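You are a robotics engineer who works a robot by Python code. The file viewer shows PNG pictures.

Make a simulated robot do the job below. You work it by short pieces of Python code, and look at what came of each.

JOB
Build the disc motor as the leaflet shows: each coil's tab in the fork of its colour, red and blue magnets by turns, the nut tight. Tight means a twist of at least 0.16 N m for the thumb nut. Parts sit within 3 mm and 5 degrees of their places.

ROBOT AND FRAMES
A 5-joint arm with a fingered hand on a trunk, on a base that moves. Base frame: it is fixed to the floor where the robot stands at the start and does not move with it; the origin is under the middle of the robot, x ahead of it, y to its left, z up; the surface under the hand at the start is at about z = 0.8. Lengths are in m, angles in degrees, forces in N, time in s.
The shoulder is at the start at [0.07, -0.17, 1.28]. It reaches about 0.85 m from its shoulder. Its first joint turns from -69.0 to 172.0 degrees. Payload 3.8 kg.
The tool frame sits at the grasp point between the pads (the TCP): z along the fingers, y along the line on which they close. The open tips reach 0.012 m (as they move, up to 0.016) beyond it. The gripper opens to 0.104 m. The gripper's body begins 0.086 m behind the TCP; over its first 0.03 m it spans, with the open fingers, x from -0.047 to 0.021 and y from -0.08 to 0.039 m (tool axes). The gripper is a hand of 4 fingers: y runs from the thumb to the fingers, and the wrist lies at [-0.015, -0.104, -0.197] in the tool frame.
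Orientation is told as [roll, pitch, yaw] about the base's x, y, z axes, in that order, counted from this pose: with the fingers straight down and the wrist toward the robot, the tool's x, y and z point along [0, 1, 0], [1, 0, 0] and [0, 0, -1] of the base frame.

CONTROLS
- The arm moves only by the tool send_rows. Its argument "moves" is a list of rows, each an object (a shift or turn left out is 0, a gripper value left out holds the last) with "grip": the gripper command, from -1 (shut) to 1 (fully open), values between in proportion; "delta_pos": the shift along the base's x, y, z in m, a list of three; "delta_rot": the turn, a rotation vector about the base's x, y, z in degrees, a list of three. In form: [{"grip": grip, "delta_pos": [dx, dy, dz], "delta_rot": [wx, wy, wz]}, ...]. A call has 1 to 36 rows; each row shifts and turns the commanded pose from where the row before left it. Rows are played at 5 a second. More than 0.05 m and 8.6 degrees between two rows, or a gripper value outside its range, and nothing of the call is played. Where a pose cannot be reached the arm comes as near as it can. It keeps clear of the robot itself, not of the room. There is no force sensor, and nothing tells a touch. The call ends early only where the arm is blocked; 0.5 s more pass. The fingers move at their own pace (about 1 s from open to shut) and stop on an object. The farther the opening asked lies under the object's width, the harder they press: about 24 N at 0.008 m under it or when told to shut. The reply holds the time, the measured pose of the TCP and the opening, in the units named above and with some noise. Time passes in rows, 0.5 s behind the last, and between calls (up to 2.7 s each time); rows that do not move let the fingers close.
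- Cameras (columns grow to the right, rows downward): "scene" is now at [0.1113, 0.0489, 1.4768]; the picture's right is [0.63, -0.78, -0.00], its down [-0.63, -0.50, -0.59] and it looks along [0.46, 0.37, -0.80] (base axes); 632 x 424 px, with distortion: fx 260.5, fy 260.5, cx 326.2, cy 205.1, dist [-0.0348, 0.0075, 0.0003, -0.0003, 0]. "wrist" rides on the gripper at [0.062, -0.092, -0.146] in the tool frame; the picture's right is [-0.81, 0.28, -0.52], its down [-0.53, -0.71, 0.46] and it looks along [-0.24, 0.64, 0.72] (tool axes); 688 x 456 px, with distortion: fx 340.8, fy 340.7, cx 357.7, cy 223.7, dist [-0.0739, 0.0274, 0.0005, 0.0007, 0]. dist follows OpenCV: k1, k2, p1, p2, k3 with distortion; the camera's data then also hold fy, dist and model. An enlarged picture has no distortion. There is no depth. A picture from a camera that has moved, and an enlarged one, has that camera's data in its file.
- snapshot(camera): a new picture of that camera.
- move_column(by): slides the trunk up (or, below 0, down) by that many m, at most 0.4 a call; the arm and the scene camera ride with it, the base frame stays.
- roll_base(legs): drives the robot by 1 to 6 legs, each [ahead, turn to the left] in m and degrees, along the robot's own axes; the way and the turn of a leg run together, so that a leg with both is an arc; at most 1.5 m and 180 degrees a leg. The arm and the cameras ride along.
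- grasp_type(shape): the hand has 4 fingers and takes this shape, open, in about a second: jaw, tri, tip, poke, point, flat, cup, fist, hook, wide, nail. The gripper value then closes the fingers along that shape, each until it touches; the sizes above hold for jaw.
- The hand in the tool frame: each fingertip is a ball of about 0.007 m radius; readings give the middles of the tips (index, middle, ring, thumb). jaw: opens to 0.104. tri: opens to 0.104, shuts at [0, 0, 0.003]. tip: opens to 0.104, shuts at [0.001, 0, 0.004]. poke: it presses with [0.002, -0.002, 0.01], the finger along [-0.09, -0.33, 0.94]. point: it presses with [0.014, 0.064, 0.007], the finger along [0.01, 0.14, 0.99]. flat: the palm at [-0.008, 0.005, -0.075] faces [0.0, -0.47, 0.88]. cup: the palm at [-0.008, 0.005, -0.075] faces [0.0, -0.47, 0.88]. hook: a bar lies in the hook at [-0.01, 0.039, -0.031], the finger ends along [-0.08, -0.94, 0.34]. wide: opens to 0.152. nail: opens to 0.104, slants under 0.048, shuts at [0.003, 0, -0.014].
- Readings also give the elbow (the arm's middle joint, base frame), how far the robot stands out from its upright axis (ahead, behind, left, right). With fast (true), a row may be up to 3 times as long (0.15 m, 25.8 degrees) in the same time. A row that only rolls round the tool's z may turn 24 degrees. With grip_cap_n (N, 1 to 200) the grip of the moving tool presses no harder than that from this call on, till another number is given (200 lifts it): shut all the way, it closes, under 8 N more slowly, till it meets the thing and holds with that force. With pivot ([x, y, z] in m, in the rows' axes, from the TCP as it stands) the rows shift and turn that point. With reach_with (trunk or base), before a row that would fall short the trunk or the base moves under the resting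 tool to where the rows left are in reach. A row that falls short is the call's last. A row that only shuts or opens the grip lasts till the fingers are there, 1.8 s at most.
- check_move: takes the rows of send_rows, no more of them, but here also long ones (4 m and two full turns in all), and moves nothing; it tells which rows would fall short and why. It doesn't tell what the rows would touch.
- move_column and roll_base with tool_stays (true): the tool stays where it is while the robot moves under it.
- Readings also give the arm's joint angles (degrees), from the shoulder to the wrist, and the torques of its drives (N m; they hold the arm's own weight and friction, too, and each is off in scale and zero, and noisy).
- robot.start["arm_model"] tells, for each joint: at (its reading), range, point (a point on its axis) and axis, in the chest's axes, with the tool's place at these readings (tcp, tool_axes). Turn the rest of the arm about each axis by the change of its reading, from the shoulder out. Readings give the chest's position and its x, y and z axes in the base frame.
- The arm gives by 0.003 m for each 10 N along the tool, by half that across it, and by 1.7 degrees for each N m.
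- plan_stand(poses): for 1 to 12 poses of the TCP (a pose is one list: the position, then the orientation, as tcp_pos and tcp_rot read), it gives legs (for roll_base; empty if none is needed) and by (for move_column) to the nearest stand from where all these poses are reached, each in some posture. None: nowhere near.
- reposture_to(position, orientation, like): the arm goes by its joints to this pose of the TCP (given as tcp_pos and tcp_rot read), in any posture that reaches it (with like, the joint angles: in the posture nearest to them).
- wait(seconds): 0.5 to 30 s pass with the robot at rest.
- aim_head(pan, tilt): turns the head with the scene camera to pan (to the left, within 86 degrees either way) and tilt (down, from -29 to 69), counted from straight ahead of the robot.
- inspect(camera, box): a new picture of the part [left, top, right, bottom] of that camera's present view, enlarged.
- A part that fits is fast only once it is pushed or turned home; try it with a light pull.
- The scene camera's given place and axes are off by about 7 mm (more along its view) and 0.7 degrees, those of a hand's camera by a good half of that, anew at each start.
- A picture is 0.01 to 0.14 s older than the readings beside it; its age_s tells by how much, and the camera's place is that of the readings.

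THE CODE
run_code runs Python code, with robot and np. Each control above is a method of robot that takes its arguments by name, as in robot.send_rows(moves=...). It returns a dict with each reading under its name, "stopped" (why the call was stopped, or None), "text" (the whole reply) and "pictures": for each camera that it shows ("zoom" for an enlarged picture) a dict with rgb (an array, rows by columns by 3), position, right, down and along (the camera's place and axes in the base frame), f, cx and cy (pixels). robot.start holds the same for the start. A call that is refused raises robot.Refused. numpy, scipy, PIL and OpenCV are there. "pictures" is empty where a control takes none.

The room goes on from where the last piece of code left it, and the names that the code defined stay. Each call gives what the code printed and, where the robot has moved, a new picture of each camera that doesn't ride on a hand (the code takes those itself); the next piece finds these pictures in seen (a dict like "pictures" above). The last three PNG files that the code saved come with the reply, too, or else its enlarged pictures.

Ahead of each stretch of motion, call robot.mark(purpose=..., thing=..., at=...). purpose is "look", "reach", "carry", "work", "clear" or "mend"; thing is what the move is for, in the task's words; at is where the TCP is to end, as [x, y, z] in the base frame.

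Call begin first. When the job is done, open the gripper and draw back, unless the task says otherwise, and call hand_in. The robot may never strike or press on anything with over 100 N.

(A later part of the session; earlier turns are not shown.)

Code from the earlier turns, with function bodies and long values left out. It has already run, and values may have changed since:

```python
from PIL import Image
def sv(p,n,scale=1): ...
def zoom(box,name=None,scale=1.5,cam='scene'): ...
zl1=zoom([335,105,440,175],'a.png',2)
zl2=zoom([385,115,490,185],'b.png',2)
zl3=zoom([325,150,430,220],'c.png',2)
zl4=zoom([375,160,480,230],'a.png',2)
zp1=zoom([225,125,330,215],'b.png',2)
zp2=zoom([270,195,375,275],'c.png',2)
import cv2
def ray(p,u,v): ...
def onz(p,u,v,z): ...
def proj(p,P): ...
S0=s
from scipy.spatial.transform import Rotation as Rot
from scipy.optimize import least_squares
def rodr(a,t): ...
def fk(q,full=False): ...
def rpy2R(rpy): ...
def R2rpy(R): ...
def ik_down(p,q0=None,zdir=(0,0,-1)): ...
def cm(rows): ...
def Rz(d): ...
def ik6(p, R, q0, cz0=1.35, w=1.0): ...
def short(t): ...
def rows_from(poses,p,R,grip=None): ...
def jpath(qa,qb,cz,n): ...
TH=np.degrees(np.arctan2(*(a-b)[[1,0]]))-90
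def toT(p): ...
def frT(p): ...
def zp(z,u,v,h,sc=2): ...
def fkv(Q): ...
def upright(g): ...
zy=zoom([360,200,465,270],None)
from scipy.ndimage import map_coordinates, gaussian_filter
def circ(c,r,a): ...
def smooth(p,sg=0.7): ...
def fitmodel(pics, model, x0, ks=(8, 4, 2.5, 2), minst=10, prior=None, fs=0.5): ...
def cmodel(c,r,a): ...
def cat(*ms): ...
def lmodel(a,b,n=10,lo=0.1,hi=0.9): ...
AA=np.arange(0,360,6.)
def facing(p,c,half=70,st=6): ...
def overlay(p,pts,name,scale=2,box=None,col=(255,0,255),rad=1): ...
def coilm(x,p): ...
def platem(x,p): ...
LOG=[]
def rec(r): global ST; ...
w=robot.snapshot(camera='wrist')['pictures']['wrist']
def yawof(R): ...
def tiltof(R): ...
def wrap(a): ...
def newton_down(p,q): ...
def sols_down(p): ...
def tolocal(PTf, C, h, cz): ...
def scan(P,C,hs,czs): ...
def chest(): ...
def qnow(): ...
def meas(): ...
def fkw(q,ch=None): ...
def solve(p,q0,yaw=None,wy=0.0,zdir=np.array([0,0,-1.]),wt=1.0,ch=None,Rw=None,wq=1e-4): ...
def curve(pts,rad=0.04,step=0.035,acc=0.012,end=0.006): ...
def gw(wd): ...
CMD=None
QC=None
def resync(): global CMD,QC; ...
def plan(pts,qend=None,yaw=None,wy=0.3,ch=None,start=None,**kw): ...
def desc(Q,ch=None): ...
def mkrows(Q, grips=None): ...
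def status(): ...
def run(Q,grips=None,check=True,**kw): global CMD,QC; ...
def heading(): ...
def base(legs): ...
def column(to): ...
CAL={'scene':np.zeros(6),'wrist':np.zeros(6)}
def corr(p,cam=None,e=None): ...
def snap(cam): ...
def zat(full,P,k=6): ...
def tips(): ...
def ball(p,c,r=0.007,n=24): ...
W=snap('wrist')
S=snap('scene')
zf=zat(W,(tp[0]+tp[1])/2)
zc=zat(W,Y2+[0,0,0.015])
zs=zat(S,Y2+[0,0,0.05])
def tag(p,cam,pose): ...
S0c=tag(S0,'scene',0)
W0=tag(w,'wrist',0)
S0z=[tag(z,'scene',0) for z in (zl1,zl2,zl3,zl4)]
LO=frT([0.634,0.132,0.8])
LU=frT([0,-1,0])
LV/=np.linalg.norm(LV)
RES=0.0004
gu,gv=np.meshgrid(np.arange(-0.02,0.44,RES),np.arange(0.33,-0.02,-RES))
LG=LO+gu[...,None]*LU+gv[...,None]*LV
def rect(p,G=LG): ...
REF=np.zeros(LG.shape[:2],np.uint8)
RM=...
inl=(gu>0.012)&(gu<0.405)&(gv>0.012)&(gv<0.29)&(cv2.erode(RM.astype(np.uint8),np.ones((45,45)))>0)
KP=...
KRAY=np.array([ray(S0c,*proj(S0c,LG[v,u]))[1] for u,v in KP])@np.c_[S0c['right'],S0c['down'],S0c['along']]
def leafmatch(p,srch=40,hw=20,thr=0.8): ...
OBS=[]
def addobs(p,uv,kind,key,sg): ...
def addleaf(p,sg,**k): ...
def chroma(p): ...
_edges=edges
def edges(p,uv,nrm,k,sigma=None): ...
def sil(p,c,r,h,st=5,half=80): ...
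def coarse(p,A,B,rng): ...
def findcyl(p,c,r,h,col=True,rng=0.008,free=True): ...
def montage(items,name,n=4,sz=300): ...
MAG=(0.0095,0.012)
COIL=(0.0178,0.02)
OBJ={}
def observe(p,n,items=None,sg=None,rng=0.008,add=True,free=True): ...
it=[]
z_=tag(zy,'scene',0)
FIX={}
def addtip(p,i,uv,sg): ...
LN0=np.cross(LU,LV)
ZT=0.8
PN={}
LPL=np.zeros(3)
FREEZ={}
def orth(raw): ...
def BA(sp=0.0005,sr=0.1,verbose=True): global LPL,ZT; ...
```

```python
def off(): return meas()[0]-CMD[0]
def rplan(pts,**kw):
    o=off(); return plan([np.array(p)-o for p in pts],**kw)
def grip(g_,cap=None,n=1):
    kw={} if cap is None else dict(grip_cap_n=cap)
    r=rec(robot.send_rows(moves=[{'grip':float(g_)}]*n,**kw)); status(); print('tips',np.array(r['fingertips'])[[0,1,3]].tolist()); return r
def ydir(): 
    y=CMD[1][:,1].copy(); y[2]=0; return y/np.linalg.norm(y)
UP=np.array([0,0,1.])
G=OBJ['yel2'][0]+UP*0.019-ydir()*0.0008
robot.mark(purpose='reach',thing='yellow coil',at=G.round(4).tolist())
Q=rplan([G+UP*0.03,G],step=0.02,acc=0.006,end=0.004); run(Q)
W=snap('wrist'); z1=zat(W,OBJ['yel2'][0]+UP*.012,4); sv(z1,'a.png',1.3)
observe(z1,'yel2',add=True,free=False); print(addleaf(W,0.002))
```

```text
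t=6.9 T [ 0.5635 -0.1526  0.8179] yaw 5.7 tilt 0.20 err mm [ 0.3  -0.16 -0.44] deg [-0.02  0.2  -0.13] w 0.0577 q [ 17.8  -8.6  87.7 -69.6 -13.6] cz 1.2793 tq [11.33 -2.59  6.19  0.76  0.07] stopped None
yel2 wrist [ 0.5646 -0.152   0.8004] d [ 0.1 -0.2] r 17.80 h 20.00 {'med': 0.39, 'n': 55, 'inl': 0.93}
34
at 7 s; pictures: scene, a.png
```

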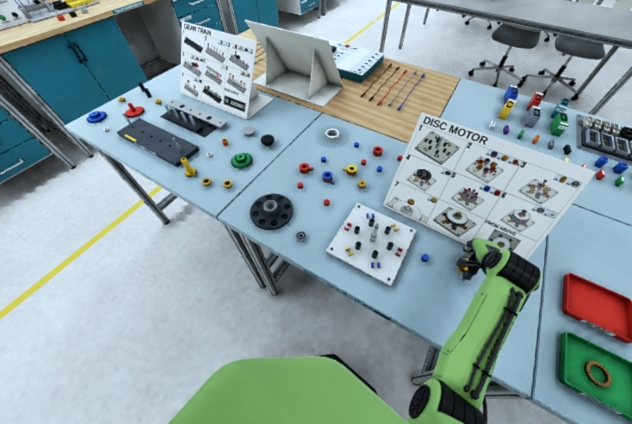

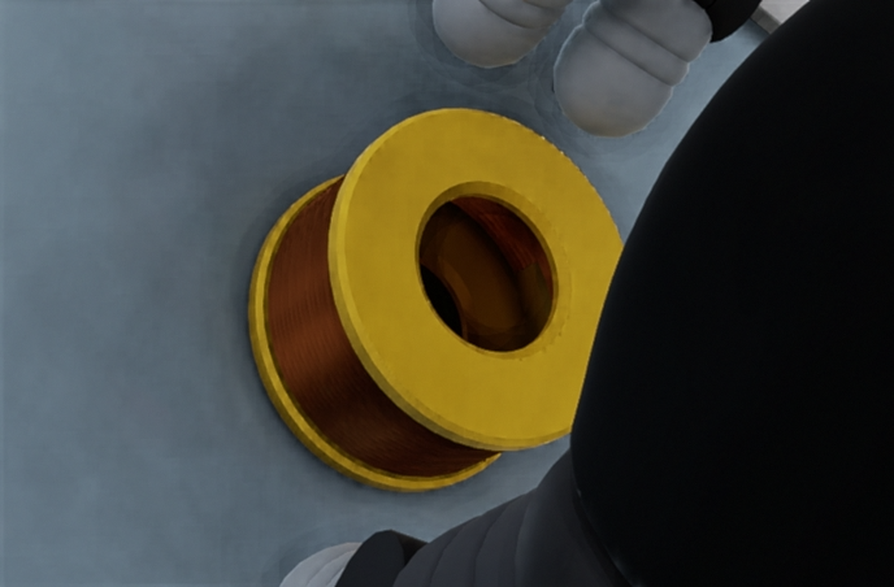

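```python
zc=corr(zc)
def ang(d): return np.degrees(np.arctan2(d[1],d[0]))-TH
for ht in (0.006,0.008,0.010):
    f=lambda u,v: onz(zc,(u+.5)/1.5-.5,(v+.5)/1.5-.5,ZT+ht)
    m=(f(888,321)+f(903,410))/2-OBJ['yel2'][0]
    print(ht,'mid',ang(m),np.linalg.norm(m[:2]),'edges',ang(f(888,321)-f(843,326)),ang(f(903,410)-f(845,414)),'width',np.linalg.norm(f(888,321)-f(903,410)))
grip(-1,cap=15)
Pg,Rg=meas()
W=snap('wrist'); z2=zat(W,OBJ['yel2'][0]+UP*.012,4); sv(z2,'a.png',1.3)
```

```text
0.006 mid -49.445365410863104 0.03164157707774072 edges -48.68480788202069 -51.60474527488327 width 0.007433206249984031
0.008 mid -50.14985497825508 0.030360049839949464 edges -48.68480788202076 -51.60474527488393 width 0.007364256629448346
0.01 mid -50.916311951203966 0.029083516611706415 edges -48.68480788202082 -51.6047452748837 width 0.007295307008912563
t=8.6 T [ 0.5636 -0.1524  0.8179] yaw 5.7 tilt 0.20 err mm [ 0.38  0.02 -0.44] deg [-0.02  0.2  -0.13] w 0.0259 q [ 17.8  -8.6  87.7 -69.6 -13.6] cz 1.2793 tq [11.39 -1.99  6.13  0.72  0.08] stopped None
tips [[0.0089, 0.0173, 0.0033], [-0.0092, 0.0183, 0.0039], [0.0005, -0.0223, 0.0032]]
at 9 s; pictures: scene, a.png
```

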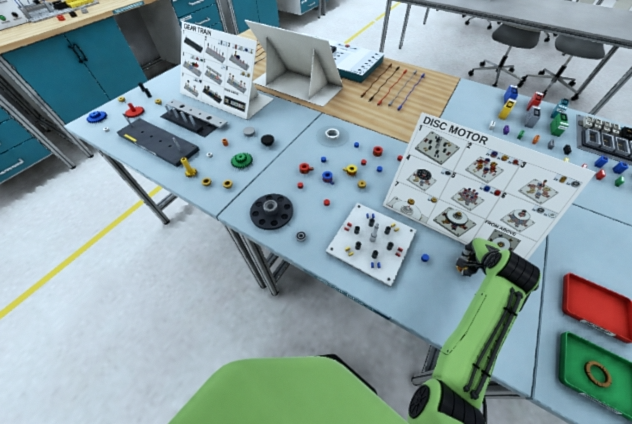

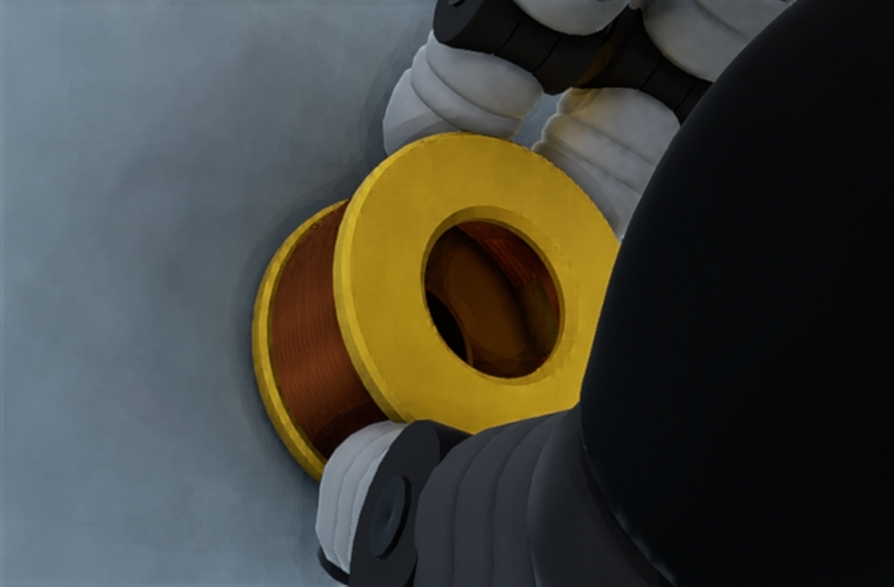

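```python
def chest_at(h,cz=None,C=None):
    Pc,Rc=chest(); P=Pc.copy()
    if C is not None: P[:2]=frT([C[0],C[1],0])[:2]
    if cz is not None: P[2]=cz
    return P,Rz(h+TH)
def yaw_at(P,h,cz=None,C=None,br=0):
    ch=chest_at(h,cz,C); s_=sols_down(ch[1].T@(P-ch[0]))
    if len(s_)<=br: return None,None
    return wrap(yawof(fk(s_[br])[1])+h),s_[br]
def find_h(P,psi,hs,cz=None,C=None):
    hs=list(hs); ys=[yaw_at(P,h,cz,C)[0] for h in hs]
    for i in range(len(hs)-1):
        if ys[i] is not None and ys[i+1] is not None and (ys[i]-psi)*(ys[i+1]-psi)<=0:
            return hs[i]+(hs[i+1]-hs[i])*(psi-ys[i])/(ys[i+1]-ys[i])
    print(list(zip(hs,ys)))
def carry_to(P,h,cz=None,C=None):
    # where point P of the future stand lies now
    ch=chest_at(h,cz,C); Pc,Rc=chest(); return Pc+Rc@(ch[1].T@(P-ch[0]))
PLC=frT([0.511,0.1045,0.812]); PLA=0.15
def peg(k): return PLC+Rz(TH+PLA+30-60*k)@[0.052,0,0]
psi=yawof(Rg)-TH+(-30+PLA+50); h=find_h(peg(1)+UP*0.024,psi,range(10,40,2)); print(psi,h)
Hv=peg(1)+UP*0.095
robot.mark(purpose='carry',thing='yellow coil',at=(peg(1)+UP*0.018).round(4).tolist())
Q=rplan([Pg+UP*0.06,carry_to(Hv,h)],acc=0.008,end=0.005); desc(Q[-1:]); run(Q)
base([[0,h-heading()]]); status()
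W=snap('wrist'); S=snap('scene'); sv(W,'w.png',1.5)
```

```text
25.82293054203257 21.69615198864454
[ 0.5225 -0.2059  0.9074] yaw -3.2 tilt 0.0 [ 16.6  -3.  109.2 -88.9  -4.7]
t=10.7 T [ 0.5208 -0.2058  0.9083] yaw -3.2 tilt 0.14 err mm [-1.82  0.21  0.97] deg [-0.09  0.1  -0.01] w 0.0244 q [ 16.7  -3.  109.3 -89.2  -4.9] cz 1.2793 tq [10.62  0.2   5.78  0.7   0.08] stopped None
base [ 0.0002 -0.001   1.2793] h 21.75 [-0.0007, -0.0017, 46.5] None t 12.7
t=12.7 T [0.5562 0.0806 0.9079] yaw 26.5 tilt 0.10 err mm [0. 0. 0.] deg [0. 0. 0.] w 0.0244 q [ 16.7  -3.  109.3 -89.2  -4.9] cz 1.2793 tq [10.76 -0.13  6.12  0.69  0.12] stopped None
at 13 s; pictures: scene, w.png
```

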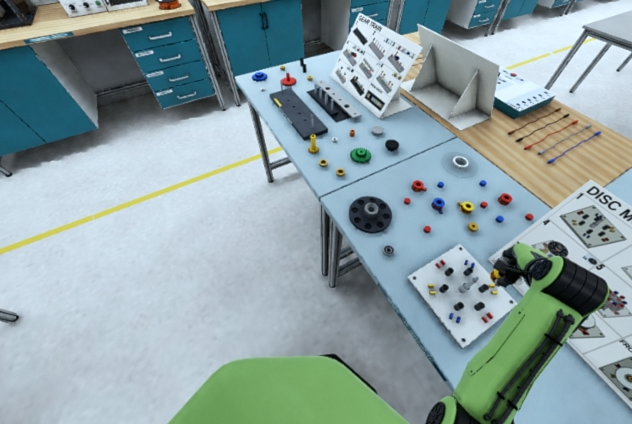

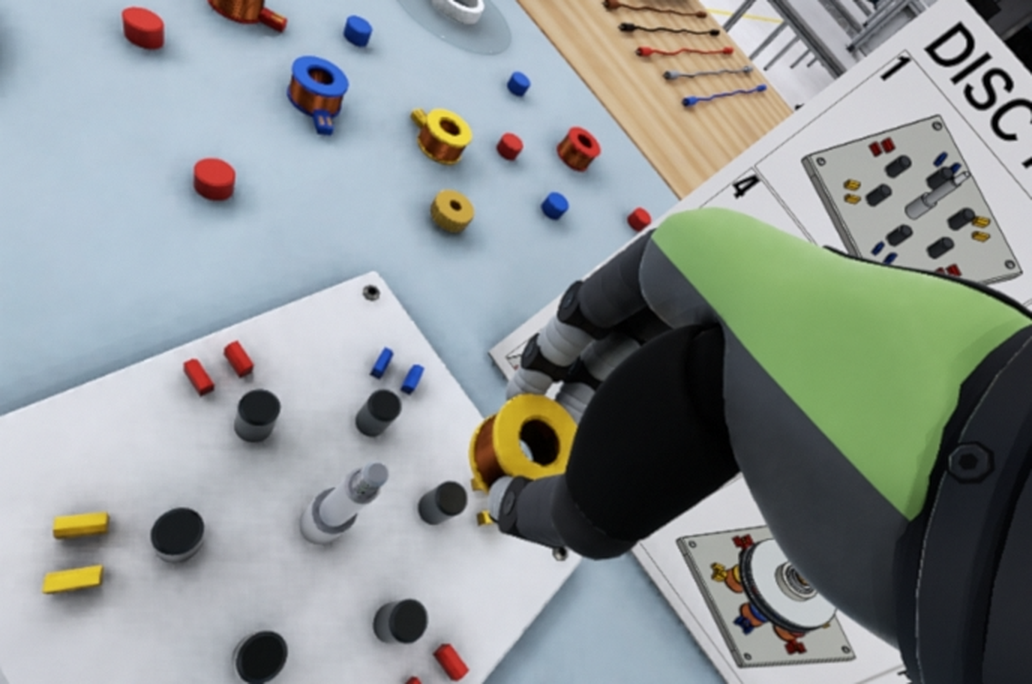

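```python
it=[]
for n in ['mb1','mb2','mb3','mr1','mr2','mr3','blue1','yel1','red2']:
    observe(zat(W,OBJ[n][0]),n,it,rng=0.006); observe(zat(S,OBJ[n][0]),n,rng=0.006)
observe(zat(S,OBJ['red1'][0]),'red1')
print(addleaf(W,0.002),[addleaf(zat(S,LO+a_*LU+b_*LV,5),0.001) for a_,b_ in [(0.1,0.22),(0.3,0.15)]])
BA()
W=corr(W);S=corr(S)
zh=zat(W,meas()[0]+UP*-0.005,4); sv(zh,'a.png',1.3)
zpg=zat(W,PLC+UP*0.03+frT([0.02,0,0]),3.5); sv(zpg,'b.png',1.8)
zsp=zat(S,PLC+UP*0.03+frT([0.02,0,0]),5); sv(zsp,'c.png',1.8)
```

```text
mb1 wrist [0.7248 0.4006 0.8004] d [-0.9 -2.1] r 9.72 h 12.62 {'med': 0.21, 'n': 68, 'inl': 1.0}
mb1 scene [0.7236 0.4014 0.8004] d [-2.1 -1.3] r 9.76 h 12.03 {'med': 0.07, 'n': 68, 'inl': 1.0}
mb2 wrist [0.8613 0.3318 0.8004] d [-0.6 -1.9] r 9.59 h 12.90 {'med': 0.18, 'n': 68, 'inl': 0.99}
mb2 scene [0.8595 0.3326 0.8004] d [-2.4 -1.1] r 9.71 h 12.10 {'med': 0.07, 'n': 68, 'inl': 1.0}
mb3 wrist [0.7869 0.2018 0.8004] d [-0.5 -1.6] r 9.76 h 12.57 {'med': 0.23, 'n': 68, 'inl': 1.0}
mb3 scene [0.7852 0.2026 0.8004] d [-2.2 -0.7] r 9.76 h 12.06 {'med': 0.05, 'n': 68, 'inl': 1.0}
mr1 wrist [0.5753 0.4028 0.8004] d [-0.8 -1.9] r 9.86 h 12.30 {'med': 0.18, 'n': 68, 'inl': 0.99}
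mr1 scene [0.5746 0.4035 0.8004] d [-1.5 -1.1] r 9.76 h 11.99 {'med': 0.06, 'n': 68, 'inl': 1.0}
mr2 wrist [0.5587 0.2886 0.8004] d [-0.8 -1.2] r 9.96 h 11.98 {'med': 0.06, 'n': 68, 'inl': 1.0}
mr2 scene [0.5582 0.2892 0.8004] d [-1.2 -0.6] r 9.80 h 11.71 {'med': 0.06, 'n': 68, 'inl': 1.0}
mr3 wrist [0.7883 0.2664 0.8004] d [-0.8 -1.6] r 9.74 h 12.59 {'med': 0.24, 'n': 68, 'inl': 1.0}
mr3 scene [0.787  0.2671 0.8004] d [-2.1 -0.8] r 9.74 h 11.88 {'med': 0.08, 'n': 68, 'inl': 1.0}
blue1 wrist [0.6532 0.3418 0.8004] d [-1.  -1.8] r 17.82 h 21.03 {'med': 0.17, 'n': 58, 'inl': 0.98}
blue1 scene [0.6527 0.3428 0.8004] d [-1.5 -0.8] r 18.07 h 20.06 {'med': 0.1, 'n': 62, 'inl': 0.97}
yel1 wrist [0.7248 0.2838 0.8004] d [-1.3 -1.8] r 17.77 h 21.23 {'med': 0.17, 'n': 68, 'inl': 0.99}
yel1 scene [0.7245 0.2848 0.8004] d [-1.6 -0.9] r 18.03 h 19.82 {'med': 0.09, 'n': 68, 'inl': 1.0}
red2 wrist [0.8652 0.2449 0.8004] d [-1.1 -2. ] r 17.65 h 21.42 {'med': 0.18, 'n': 68, 'inl': 0.97}
red2 scene [0.8637 0.246  0.8004] d [-2.5 -1. ] r 17.91 h 20.05 {'med': 0.06, 'n': 68, 'inl': 1.0}
red1 scene [0.646  0.4344 0.8004] d [-1.5 -1. ] r 18.09 h 19.64 {'med': 0.14, 'n': 68, 'inl': 1.0}
Traceback (most recent call last):
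  File "code21", line 40, in addleaf
    mm=leafmatch(p,**k)
  File "code21", line 23, in leafmatch
    im,m,uv=rect(p); out={}
            ~~~~^^^
  File "code21", line 9, in rect
    F=G.reshape(-1,3); uv=proj(p,F).reshape(*G.shape[:2],2).astype(np.float32)
                          ~~~~^^^^^
  File "code6", line 14, in proj
    P=np.atleast_2d(P)-np.array(p['position'])
                                ~^^^^^^^^^^^^
TypeError: 'NoneType' object is not subscriptable
at 13 s; pictures: 117_zoom.png, 118_zoom.png, 119_zoom.png
```

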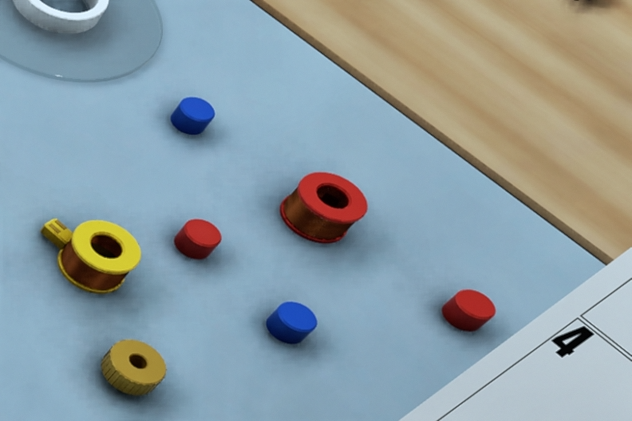

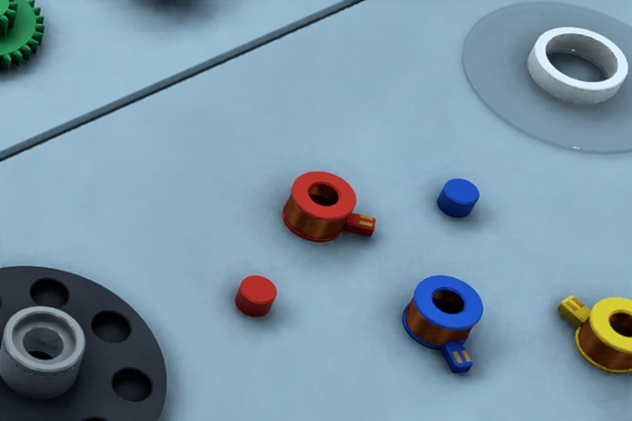

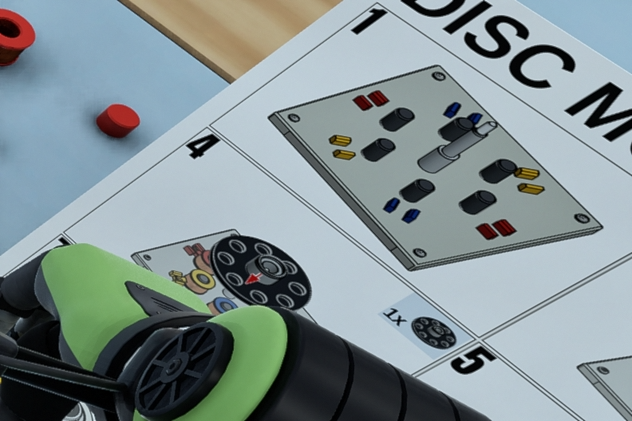

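```python
BA(sp=0.0007)
W=corr(W);S=corr(S)
zh=zat(W,meas()[0]+UP*-0.005,4); sv(zh,'a.png',1.3)
zpg=zat(W,PLC+UP*0.03+frT([0.02,0,0]),3.5); sv(zpg,'b.png',1.8)
zsp=zat(S,PLC+UP*0.03+frT([0.02,0,0]),5); sv(zsp,'c.png',1.8)
```

```text
scene [ 0.41 -2.02 -2.7   0.11  0.32 -0.23] sd [1.08 1.72 1.59 0.12 0.1  0.13]
wrist [-0.11 -2.31  2.17  0.16 -0.18 -0.29] sd [0.65 0.69 2.06 0.1  0.1  0.11]
ZT 0.8001 sd 0.0020 [-0.0048 -0.0125 -0.0554]
('scene', 0) [ 0.13  0.08 -0.06  0.02 -0.01  0.02] [('obj', 12, 0.45)]
('scene', 3) [-0.11 -0.15  0.02 -0.    0.02  0.01] [('leaf', 353, 0.13), ('obj', 11, 0.16), ('fix', 1, 0.87)]
('scene', 7) [-0.01  0.04 -0.02 -0.01  0.01 -0.04] [('leaf', 37, 0.09), ('obj', 10, 0.23)]
('wrist', 0) [-0.01  0.09 -0.02  0.02  0.03 -0.03] [('leaf', 53, 0.15)]
('wrist', 3) [-0.05 -0.17  0.09 -0.02  0.04 -0.05] [('leaf', 70, 0.29), ('obj', 2, 0.38), ('fix', 2, 1.15)]
('wrist', 4) [-0.05 -0.05 -0.42  0.02 -0.01  0.04] [('leaf', 34, 0.23), ('obj', 1, 0.16)]
('wrist', 7) [ 0.1   0.01  0.47 -0.   -0.09  0.01] [('leaf', 35, 0.28), ('obj', 9, 0.4)]
blue1 [0.6533 0.343  0.8001] [1.97 1.8 ]; mb1 [0.7245 0.402  0.8001] [2.2  2.07]; mb2 [0.8611 0.3335 0.8001] [2.58 2.01]; mb3 [0.7869 0.2031 0.8001] [2.28 1.49]; mb4 [ 0.5338 -0.0488  0.8001] [1.54 0.64]; mr1 [0.575  0.4036 0.8001] [1.81 1.96]; mr2 [0.5586 0.2891 0.8001] [1.7  1.55]; mr3 [0.7884 0.2677 0.8001] [2.31 1.69]; red1 [0.6463 0.4345 0.8001] [2.03 2.13]; red2 [0.8657 0.2468 0.8001] [2.56 1.74]; yel1 [0.7254 0.2852 0.8001] [2.14 1.68]; yel2 [ 0.565  -0.152   0.8001] [1.65 0.52];
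at 13 s; pictures: a.png, b.png, c.png
```

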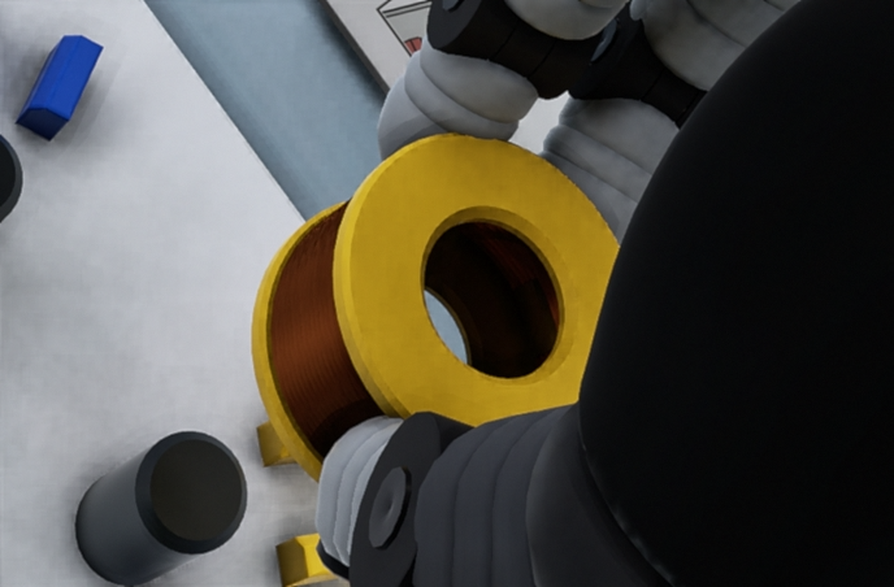

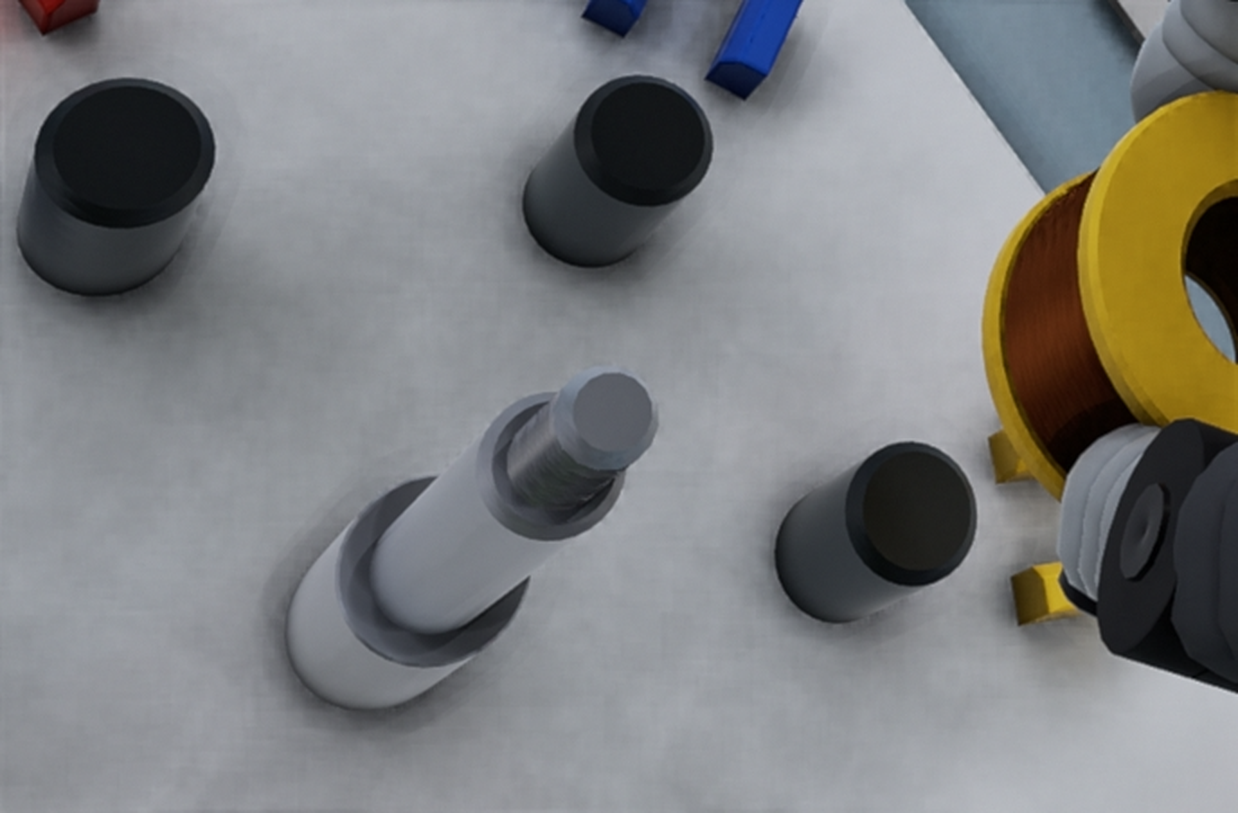

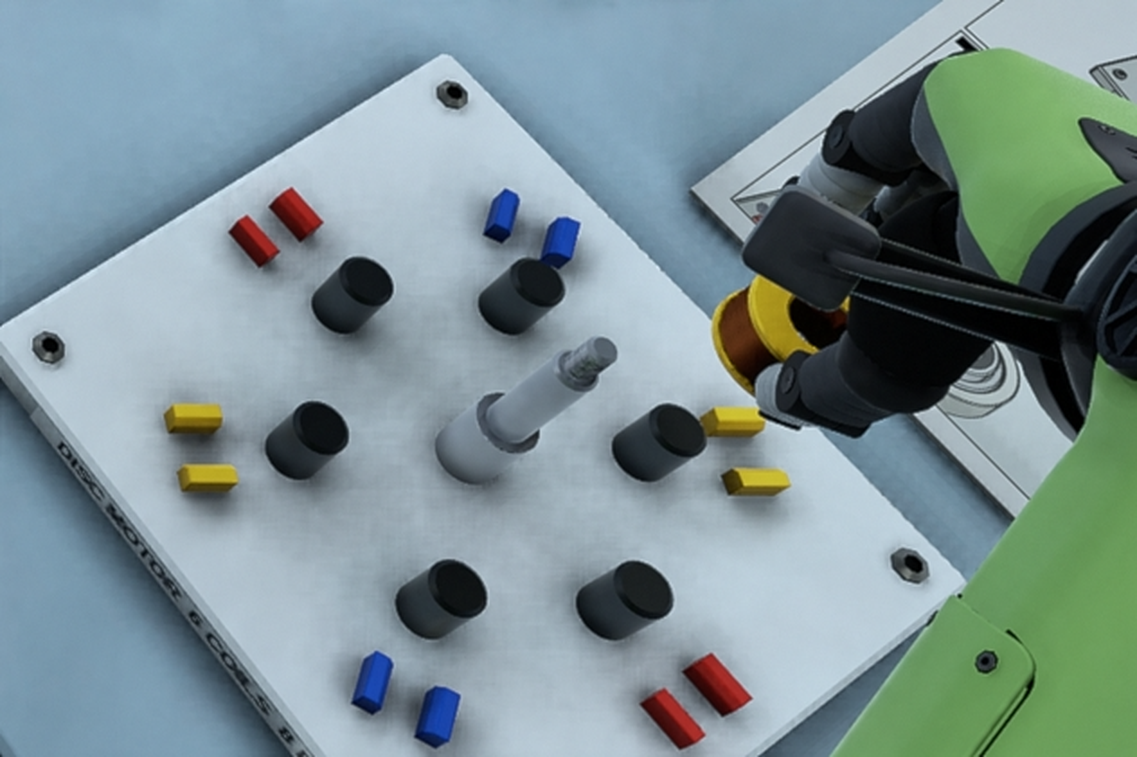

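```python
def platem(x,p,ks=range(6)):
    c=np.array([x[0],x[1],x[2]]);th=x[3]*1000;hp=x[4];Rr=x[5];rp=x[6]; ms=[]
    for k in ks:
        cc=c+Rz(TH+th+30-60*k)@[Rr,0,0]
        ms+= [cmodel(cc+[0,0,hp],rp,facing(p,cc,80,8)+180),cmodel(cc,rp,facing(p,cc,80,8))]
    return cat(*ms)
zpg2=zat(W,peg(3)+UP*0.01+frT([0.01,0,0]),3.5)
x0=[PLC[0],PLC[1],0.812,0.00015,0.0225,0.052,0.0078]
xp,info=fitmodel([zpg,zpg2,zsp],platem,x0,ks=(14,8,4,2.5,2)); print(toT(xp[:3]).round(4),xp[3]*1000,xp[4:].round(5),info)
for pics in ([zpg,zpg2],[zsp],[tag(zp2,'scene',0)]):
    x_,info=fitmodel(pics,lambda x,p: platem([x[0],x[1],xp[2],*x[2:]],p),np.r_[xp[:2],xp[3:]],ks=(4,2.5,2)); print(toT([x_[0],x_[1],xp[2]]).round(4),x_[2]*1000,x_[3:].round(5),info)
PLC=xp[:3].copy(); PLA=xp[3]*1000
def shaftm(x,p):
    c=PLC; f=facing(p,c,80,8); r1,h1,r2,h2,r3,h3,r4,h4=x
    return cat(cmodel(c,r1,f),cmodel(c+UP*h1,r1,facing(p,c,110,8)),cmodel(c+UP*h1,r2,f),cmodel(c+UP*h2,r2,facing(p,c,110,8)),cmodel(c+UP*h3,r3,f+180),cmodel(c+UP*h4,r4,AA))
def hgt(p,u,v,c):  # height on the vertical through c nearest to the ray
    o,d=ray(p,u,v); t=((c-o)[:2]@d[:2])/(d[:2]@d[:2]); X=o+d*t; return X[2]-c[2],np.linalg.norm((X-c)[:2])
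print([np.round(hgt(zpg,u/1.8,v/1.8,PLC),4) for u,v in [(435,572),(550,466),(612,415)]])
xs,info=fitmodel([zpg],shaftm,[0.0085,0.029,0.006,0.066,0.004,0.080,0.003,0.081],ks=(8,4,2.5,2),minst=6); print(xs.round(5),info)
overlay(zpg,np.vstack([platem(xp,zpg)[0],shaftm(xs,zpg)[0]]),'b.png',1.8)
```

```text
[0.5066 0.1024 0.8122] 0.19542888234586217 [0.02234 0.05233 0.008  ] {'med': 0.32, 'n': 524, 'inl': 0.8}
[0.5066 0.1024 0.8122] 0.19839837408373465 [0.02258 0.0523  0.00798] {'med': 0.13, 'n': 272, 'inl': 0.91}
[0.5067 0.103  0.8122] 0.1950900669793588 [0.02187 0.05202 0.00794] {'med': 0.06, 'n': 252, 'inl': 1.0}
[0.5067 0.1029 0.8122] 0.2329233575112048 [0.02198 0.05205 0.00789] {'med': 0.05, 'n': 252, 'inl': 0.99}
[array([0.0269, 0.0003]), array([0.0693, 0.    ]), array([0.0863, 0.0002])]
[0.00877 0.02835 0.00598 0.06968 0.00299 0.0868  0.00384 0.08467] {'med': 0.35, 'n': 174, 'inl': 0.7}
at 13 s; pictures: b.png
```

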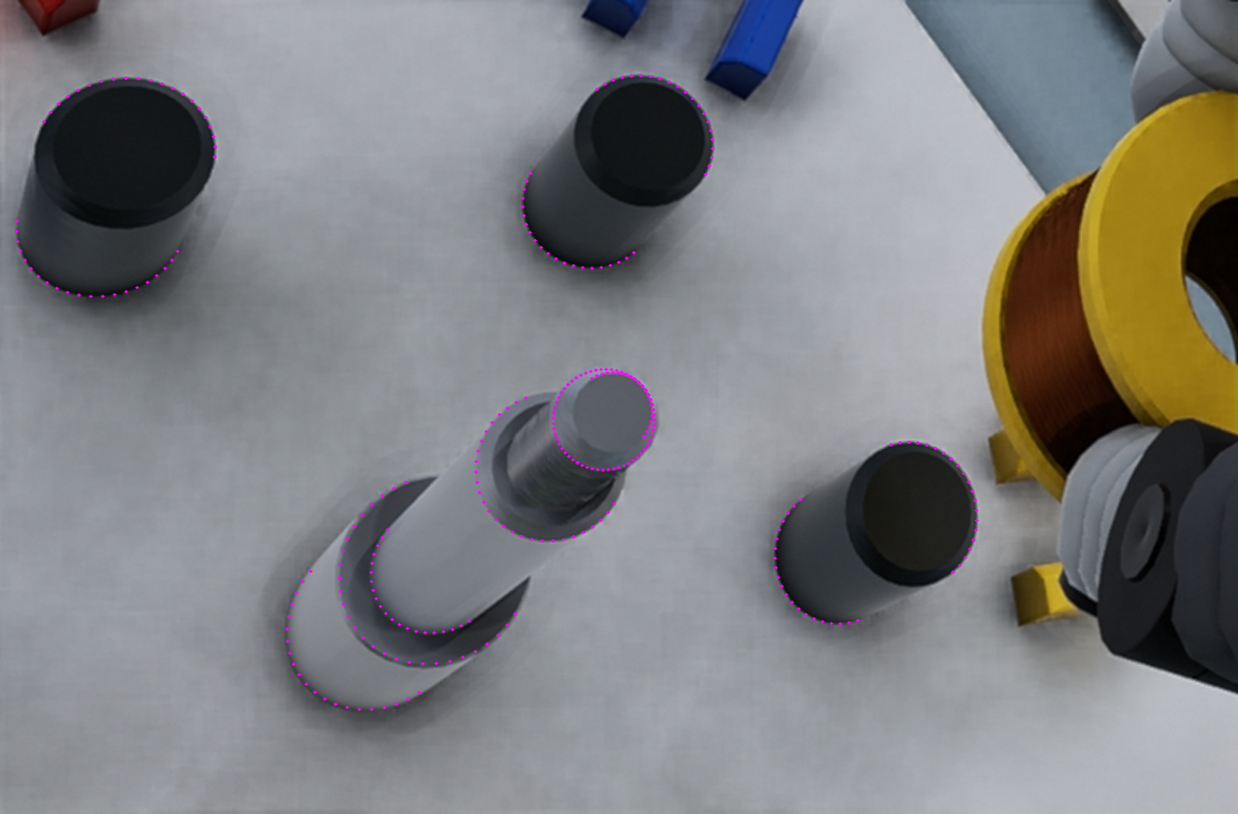

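```python
def posed(m,c,rv):
    R=Rot.from_rotvec([rv[0],rv[1],0]).as_matrix(); return m[0]@R.T+c,m[1]@R.T+c
def arc(p,c,r,z,a0,a1,st=4):
    d=p['position']-c; f=np.degrees(np.arctan2(d[1],d[0])); return cmodel([0,0,z],r,f+np.arange(a0,a1+.1,st))
def coilarcs(p,c,d):
    Ro,zt,zl,rb,zb,rbf,zbf,z0,rw,zw_=d
    return cat(arc(p,c,Ro,zt,-150,-95),arc(p,c,Ro,zt,-260+0,-150) if p.get('free') else arc(p,c,Ro,zt,-190,-150),arc(p,c,Ro-0.0005,zl,-65,25),arc(p,c,rb,zb,-60,60,6),arc(p,c,rbf,zbf,115,245,6),arc(p,c,Ro,z0,-70,25),arc(p,c,rw,zw_,-60,20))
z1=corr(z1);zc=corr(zc);zh=corr(zh)
c0=np.r_[OBJ['yel2'][0]]
d0=[0.018,0.0215,0.020,0.0088,0.0215,0.0085,0.020,0.0005,0.0165,0.002]
for p_ in (z1,zc):
    m=lambda x,p: posed(coilarcs(p,c0,[0.018,*x[3:9],0.0005,*x[9:]]),x[:3],[0,0])
    x,info=fitmodel(p_,m,[*(c0-UP*0.0005),*d0[1:7],*d0[8:]],ks=(8,4,3,2)); print(toT(x[:3]).round(4),(x[3:]*1e3).round(2),info)
    if p_ is z1: DC=[0.018,*x[3:9],0.0005,*x[9:]]; overlay(p_,m(x,p_)[0],'a.png',1.3)
ph,Rh=meas()
m=lambda x,p: posed(coilarcs(p,ph,DC),x[:3],x[3:]*30)
x,info=fitmodel(zh,m,[*(ph+Rh@[0,-0.0012,0.018]),0,0],ks=(14,8,4,3,2)); print('tool',(Rh.T@(x[:3]-ph)*1e3).round(2),'tilt',np.degrees(x[3:]*30).round(2),info)
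overlay(zh,m(x,zh)[0],'b.png',1.3)
```

```text
[ 0.5647 -0.152   0.8018] [18.84 16.66  8.38 18.69  8.38 18.73 17.26  0.92] {'med': 0.1, 'n': 136, 'inl': 0.96}
[ 0.5638 -0.1514  0.8036] [18.44 18.22  8.39 18.56  8.33 18.56 17.22  0.76] {'med': 0.1, 'n': 136, 'inl': 0.96}
tool [-1.22 -3.15 15.07] tilt [-0.94  0.27] {'med': 0.21, 'n': 125, 'inl': 0.85}
at 13 s; pictures: a.png, b.png
```

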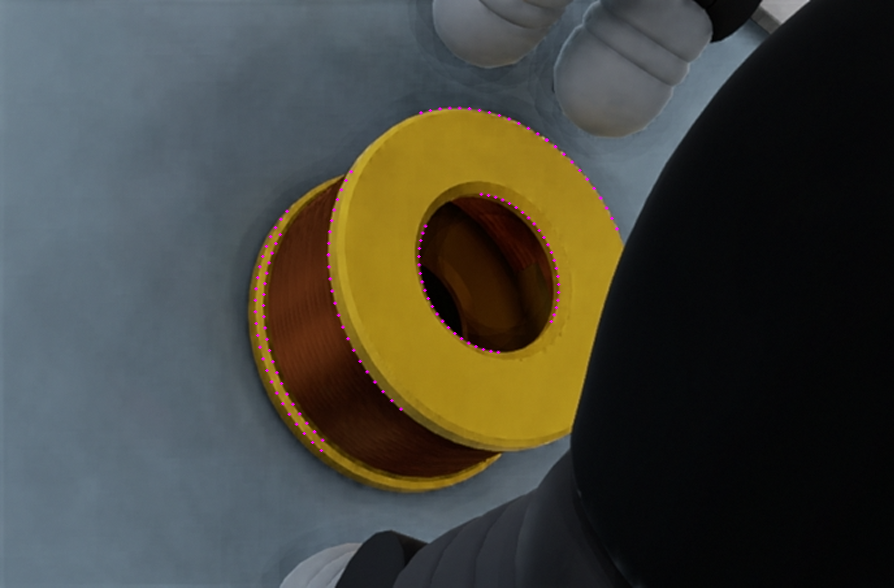

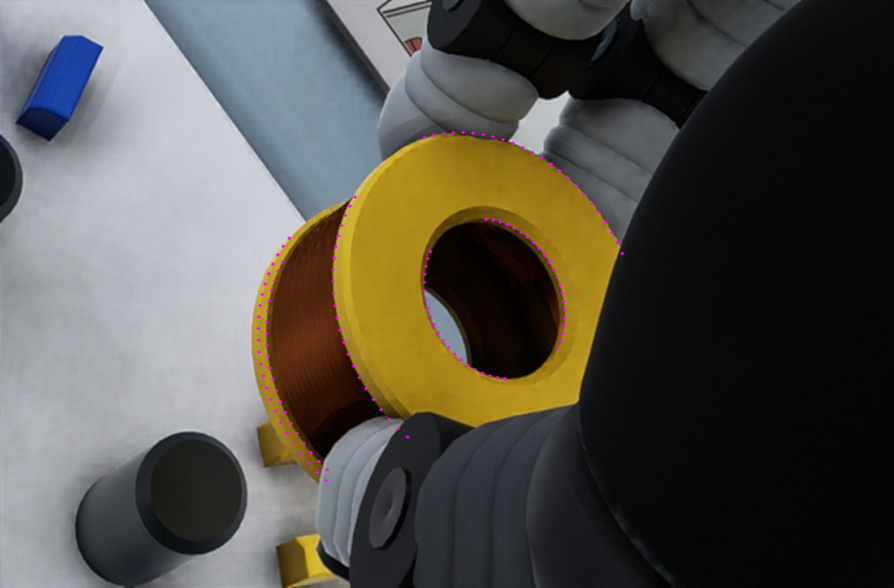

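```python
c1,r1,h1,info=findcyl(z1,c0,0.018,0.021); print(toT(c1),r1,h1)
c1b,r1,h1,info=findcyl(zc,c0,0.018,0.021); print(toT(c1b),r1,h1)
for p_,cc in ((zc,c1b),(z1,c1)):
    m=lambda x,p: posed(coilarcs(p,c0,[x[2],*x[3:9],0.0005,*x[9:]]),np.r_[x[:2],ZT],[0,0])
    x,info=fitmodel(p_,m,[*cc[:2],0.018,0.0212,0.0195,0.0084,0.021,0.0084,0.021,0.0172,0.0028],ks=(3,2.5,2),prior=lambda x:np.array([x[5]-x[7],x[6]-x[8]])*1e5); print(toT([*x[:2],ZT]).round(4),(x[2:]*1e3).round(2),info)
DC=[x[2],*x[3:9],0.0005,*x[9:]]; overlay(z1,m(x,z1)[0],'a.png',1.3)
pz1=np.array(LOG[z1['pose']]['tcp_pos']);Rz1=rpy2R(LOG[z1['pose']]['tcp_rot']); t1=Rz1.T@(np.r_[x[:2],ZT]-pz1); print('before',t1*1e3)
def heldcoil(z,t0,name=None,sz=0.0005):
    ph,Rh=meas(); ppm=z['f']/0.19
    m=lambda x,p: posed(coilarcs(p,ph,DC),ph+Rh@x[:3],x[3:]*30)
    d,sg=coarse(z,*m(np.r_[t0,0,0],z),0.004*ppm); top=ph+Rh@t0+UP*0.015; t0=Rh.T@(onz(z,*(proj(z,top)+d),top[2])-UP*0.015-ph)
    x,info=fitmodel(z,m,[*t0,0,0],ks=(7,4,3,2),prior=lambda x:np.array([(x[2]-t0[2])/sz*1.0]))
    print('tool',(x[:3]*1e3).round(2),'tilt(table axes)',toT(np.r_[np.degrees(x[3:]*30),0]).round(2)[:2],info)
    if name: overlay(z,m(x,z)[0],name,1.3)
    return x[:3]
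for sz in (0.00003,0.0005,0.01): th_=heldcoil(zh,t1,'b.png',sz)
xw,info=fitmodel([zpg,zpg2],lambda x,p: platem([*x[:5],0.052,x[5]],p),[*PLC,PLA/1000,0.0224,0.008],ks=(4,2.5,2)); print(toT(xw[:3]).round(4),xw[3]*1e3,xw[4:],info)
```

```text
[ 0.56478294 -0.15198602  0.80009666] 0.017578926344871282 0.020671227290718634
[ 0.56454375 -0.15181368  0.80009666] 0.017900868870373662 0.02074562417298816
[ 0.5644 -0.1518  0.8001] [17.97 20.86 20.07  8.42 20.65  8.42 20.65 17.33  2.8 ] {'med': 0.08, 'n': 138, 'inl': 0.96}
[ 0.5646 -0.152   0.8001] [17.87 20.89 20.21  8.38 20.61  8.38 20.61 17.23  2.83] {'med': 0.08, 'n': 136, 'inl': 0.98}
before [ 0.5193807   1.19814248 17.79929716]
tool [-1.71 -2.29 17.8 ] tilt(table axes) [-1.81 -1.97] {'med': 0.47, 'n': 134, 'inl': 0.67}
tool [-1.19 -3.31 16.8 ] tilt(table axes) [-0.86  0.7 ] {'med': 0.14, 'n': 129, 'inl': 0.88}
tool [-1.19 -3.32 16.79] tilt(table axes) [-0.87  0.7 ] {'med': 0.13, 'n': 129, 'inl': 0.89}
[0.5062 0.1024 0.8136] 0.19844022071649067 [0.02244571 0.00793025] {'med': 0.13, 'n': 272, 'inl': 0.91}
at 13 s; pictures: a.png, b.png
```

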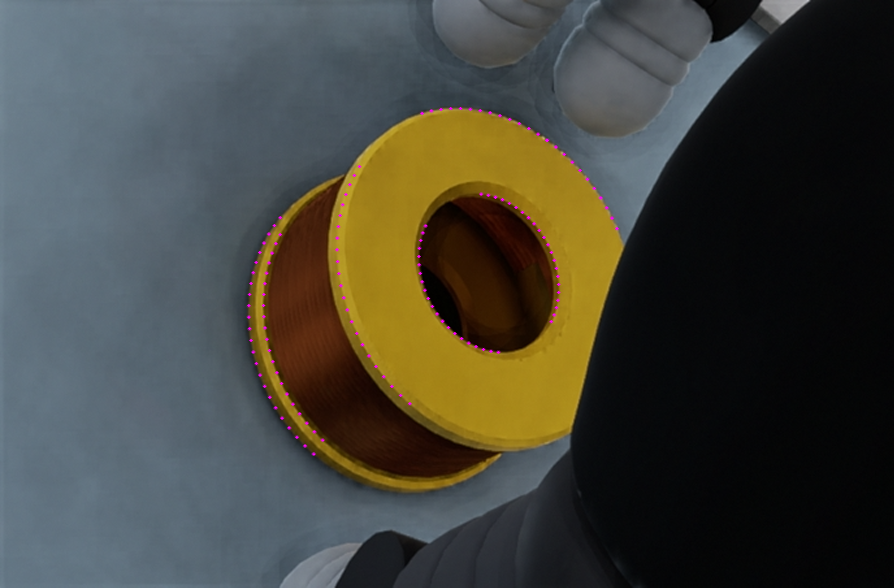

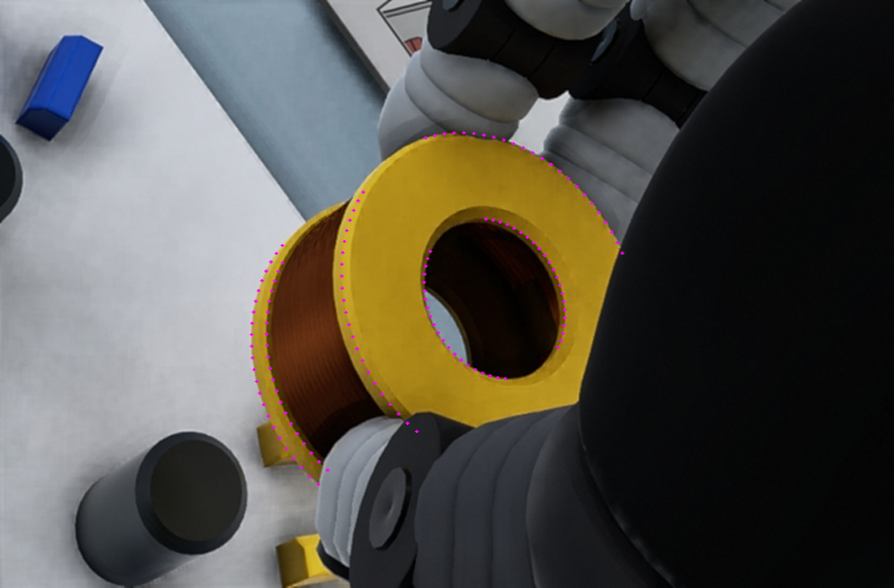

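```python
def facets(p,c,r,z,a0,a1,yawref):
    d=p['position']-c; f=np.degrees(np.arctan2(d[1],d[0])); a=f+np.arange(a0,a1,0.5)
    A,B=cmodel(c+UP*z,r,a); uv=proj(p,A);tg=proj(p,B)-uv;tg/=np.linalg.norm(tg,axis=1)[:,None];nr=np.c_[-tg[:,1],tg[:,0]]
    o,st=edges(p,uv,nr,4); o=o-np.polyval(np.polyfit(a-f,o,4),a-f); o=np.clip(o,-1,1)
    out={}
    for N in (16,20,24,28,32,36,40,48):
        z_=(o*np.exp(1j*np.radians(N*(a-yawref)))).mean()*2; out[N]=(round(abs(z_),2),round(np.degrees(np.angle(z_))/N,1))
    return out
cb=pz1+Rz1@t1; ca=ph+Rh@th_
for nm,(r_,z_,a0,a1) in dict(far=(DC[0],DC[1],-200,-100),bore=(DC[3],DC[4],-65,65),borefar=(DC[5],DC[6],110,250),bottom=(DC[0],0.0005,-65,25)).items():
    print(nm,facets(z1,cb,r_,z_,a0,a1,yawof(Rz1)));print(nm,facets(zh,ca,r_,z_,a0,a1,yawof(Rh)))
tp=tips(); overlay(zh,np.vstack([ball(zh,tp[i]) for i in (0,1,3)]),'a.png',1.3); print(ST['fingertips'])
```

```text
far {16: (np.float64(0.05), np.float64(-3.0)), 20: (np.float64(0.1), np.float64(8.2)), 24: (np.float64(0.11), np.float64(-2.2)), 28: (np.float64(0.06), np.float64(4.8)), 32: (np.float64(0.13), np.float64(-3.4)), 36: (np.float64(0.07), np.float64(-0.4)), 40: (np.float64(0.03), np.float64(-3.9)), 48: (np.float64(0.08), np.float64(1.8))}
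far {16: (np.float64(0.3), np.float64(-10.5)), 20: (np.float64(0.25), np.float64(-1.0)), 24: (np.float64(0.16), np.float64(-7.3)), 28: (np.float64(0.16), np.float64(1.0)), 32: (np.float64(0.17), np.float64(-5.0)), 36: (np.float64(0.19), np.float64(0.1)), 40: (np.float64(0.2), np.float64(3.5)), 48: (np.float64(0.04), np.float64(3.6))}
bore {16: (np.float64(0.07), np.float64(-2.4)), 20: (np.float64(0.04), np.float64(-6.7)), 24: (np.float64(0.03), np.float64(-2.1)), 28: (np.float64(0.03), np.float64(-4.6)), 32: (np.float64(0.04), np.float64(0.8)), 36: (np.float64(0.04), np.float64(-4.9)), 40: (np.float64(0.0), np.float64(-2.7)), 48: (np.float64(0.03), np.float64(2.5))}
bore {16: (np.float64(0.06), np.float64(7.5)), 20: (np.float64(0.05), np.float64(4.0)), 24: (np.float64(0.04), np.float64(3.0)), 28: (np.float64(0.01), np.float64(2.4)), 32: (np.float64(0.04), np.float64(-0.7)), 36: (np.float64(0.07), np.float64(-1.2)), 40: (np.float64(0.02), np.float64(3.8)), 48: (np.float64(0.07), np.float64(-2.8))}
borefar {16: (np.float64(0.18), np.float64(-3.2)), 20: (np.float64(0.15), np.float64(-4.2)), 24: (np.float64(0.13), np.float64(-2.8)), 28: (np.float64(0.09), np.float64(2.8)), 32: (np.float64(0.09), np.float64(3.3)), 36: (np.float64(0.14), np.float64(1.8)), 40: (np.float64(0.15), np.float64(2.0)), 48: (np.float64(0.04), np.float64(0.3))}
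borefar {16: (np.float64(0.26), np.float64(-5.0)), 20: (np.float64(0.12), np.float64(0.9)), 24: (np.float64(0.09), np.float64(-0.7)), 28: (np.float64(0.25), np.float64(0.2)), 32: (np.float64(0.18), np.float64(2.1)), 36: (np.float64(0.13), np.float64(3.9)), 40: (np.float64(0.08), np.float64(3.7)), 48: (np.float64(0.08), np.float64(-3.4))}
bottom {16: (np.float64(0.01), np.float64(10.7)), 20: (np.float64(0.01), np.float64(-1.0)), 24: (np.float64(0.02), np.float64(-2.8)), 28: (np.float64(0.05), np.float64(-1.5)), 32: (np.float64(0.02), np.float64(0.8)), 36: (np.float64(0.03), np.float64(-4.8)), 40: (np.float64(0.02), np.float64(-3.9)), 48: (np.float64(0.1), np.float64(1.7))}
bottom {16: (np.float64(0.09), np.float64(-8.3)), 20: (np.float64(0.06), np.float64(7.7)), 24: (np.float64(0.03), np.float64(4.2)), 28: (np.float64(0.05), np.float64(0.8)), 32: (np.float64(0.03), np.float64(-2.3)), 36: (np.float64(0.02), np.float64(-3.2)), 40: (np.float64(0.02), np.float64(-1.0)), 48: (np.float64(0.07), np.float64(-2.3))}
[[0.0089, 0.0173, 0.0033], [-0.009, 0.0179, 0.0042], [-0.0254, -0.0042, -0.0652], [0.0005, -0.0223, 0.0032]]
at 13 s; pictures: a.png
```

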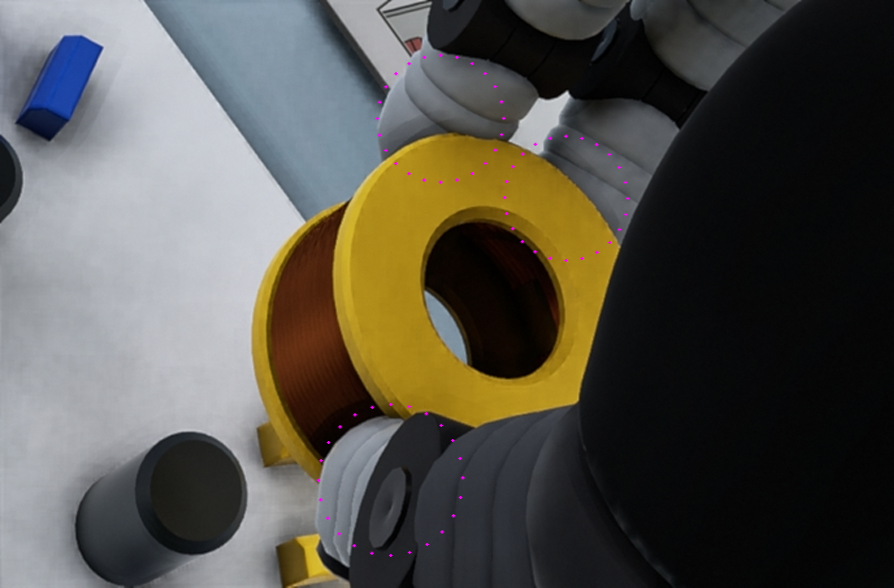

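```python
def tcp_for(t,target,yaw=None,wy=0.3):
    p=np.array(target)-CMD[1]@t; q=QC
    for s_ in np.linspace(0,1,6)[1:]: q=solve(CMD[0]+(p-off()-CMD[0])*s_,q,yaw=yaw,wy=wy if yaw is not None else 0)
    return np.array(target)-fkw(q)[1]@t
PW=xw[:3].copy(); PLA=xw[3]*1e3
def pegw(k,P=None): return (PW if P is None else P)+Rz(TH+PLA+30-60*k)@[0.052,0,0]
G=tcp_for(th_,pegw(1)+UP*0.027)
Q=rplan([G+UP*0.015,G],step=0.015,acc=0.005,end=0.003); desc(Q[-1:]); run(Q)
def seeplate(W,ks,k=3.5,name=None):
    pics=[]; left=list(ks)
    while left:
        z=zat(W,pegw(left[0])+UP*0.012,k)
        if z is None: left.pop(0); continue
        uv=np.atleast_2d(proj(z,np.array([pegw(j)+UP*.012 for j in left]))); H_,W_=z['rgb'].shape[:2]
        z['ks']=[j for j,(u,v) in zip(left,uv) if j==left[0] or (50<u<W_-50 and 50<v<H_-50)]; left=[j for j in left if j not in z['ks']]; pics.append(z)
    m=lambda x,p: platem([*x[:3],PLA/1000,0.02245,0.052,0.00793],p,p['ks'])
    x,info=fitmodel(pics,m,PW,ks=(12,6,3,2)); print('plate',toT(x).round(4),info)
    if name: montage([(p,m(x,p)[0]) for p in pics],name,3,400)
    return x
W=snap('wrist'); PW=seeplate(W,[0,5,4,2,3],name='b.png')
zh=zat(W,meas()[0]-UP*0.012,4); th_=heldcoil(zh,th_,'a.png')
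ph,Rh=meas(); print('coil - peg mm',toT(ph+Rh@th_-pegw(1))*1e3)
```

```text
[0.5538 0.0791 0.8574] yaw 26.2 tilt 0.0 [ 12.8  -2.9 103.6 -79.5  -4.8]
t=14.3 T [0.5548 0.0777 0.8582] yaw 26.3 tilt 0.28 err mm [ 0.88 -1.06  0.8 ] deg [-0.26  0.09  0.09] w 0.0244 q [ 12.8  -2.8 103.8 -79.9  -5. ] cz 1.2793 tq [ 9.98 -0.71  6.    0.84  0.09] stopped None
plate [0.5058 0.1018 0.812 ] {'med': 0.29, 'n': 210, 'inl': 0.85}
tool [-0.8  -4.   18.42] tilt(table axes) [-1.61  0.68] {'med': 0.22, 'n': 134, 'inl': 0.76}
coil - peg mm [ 0.65620197 -0.82212172 27.78382657]
at 14 s; pictures: scene, b.png, a.png
```

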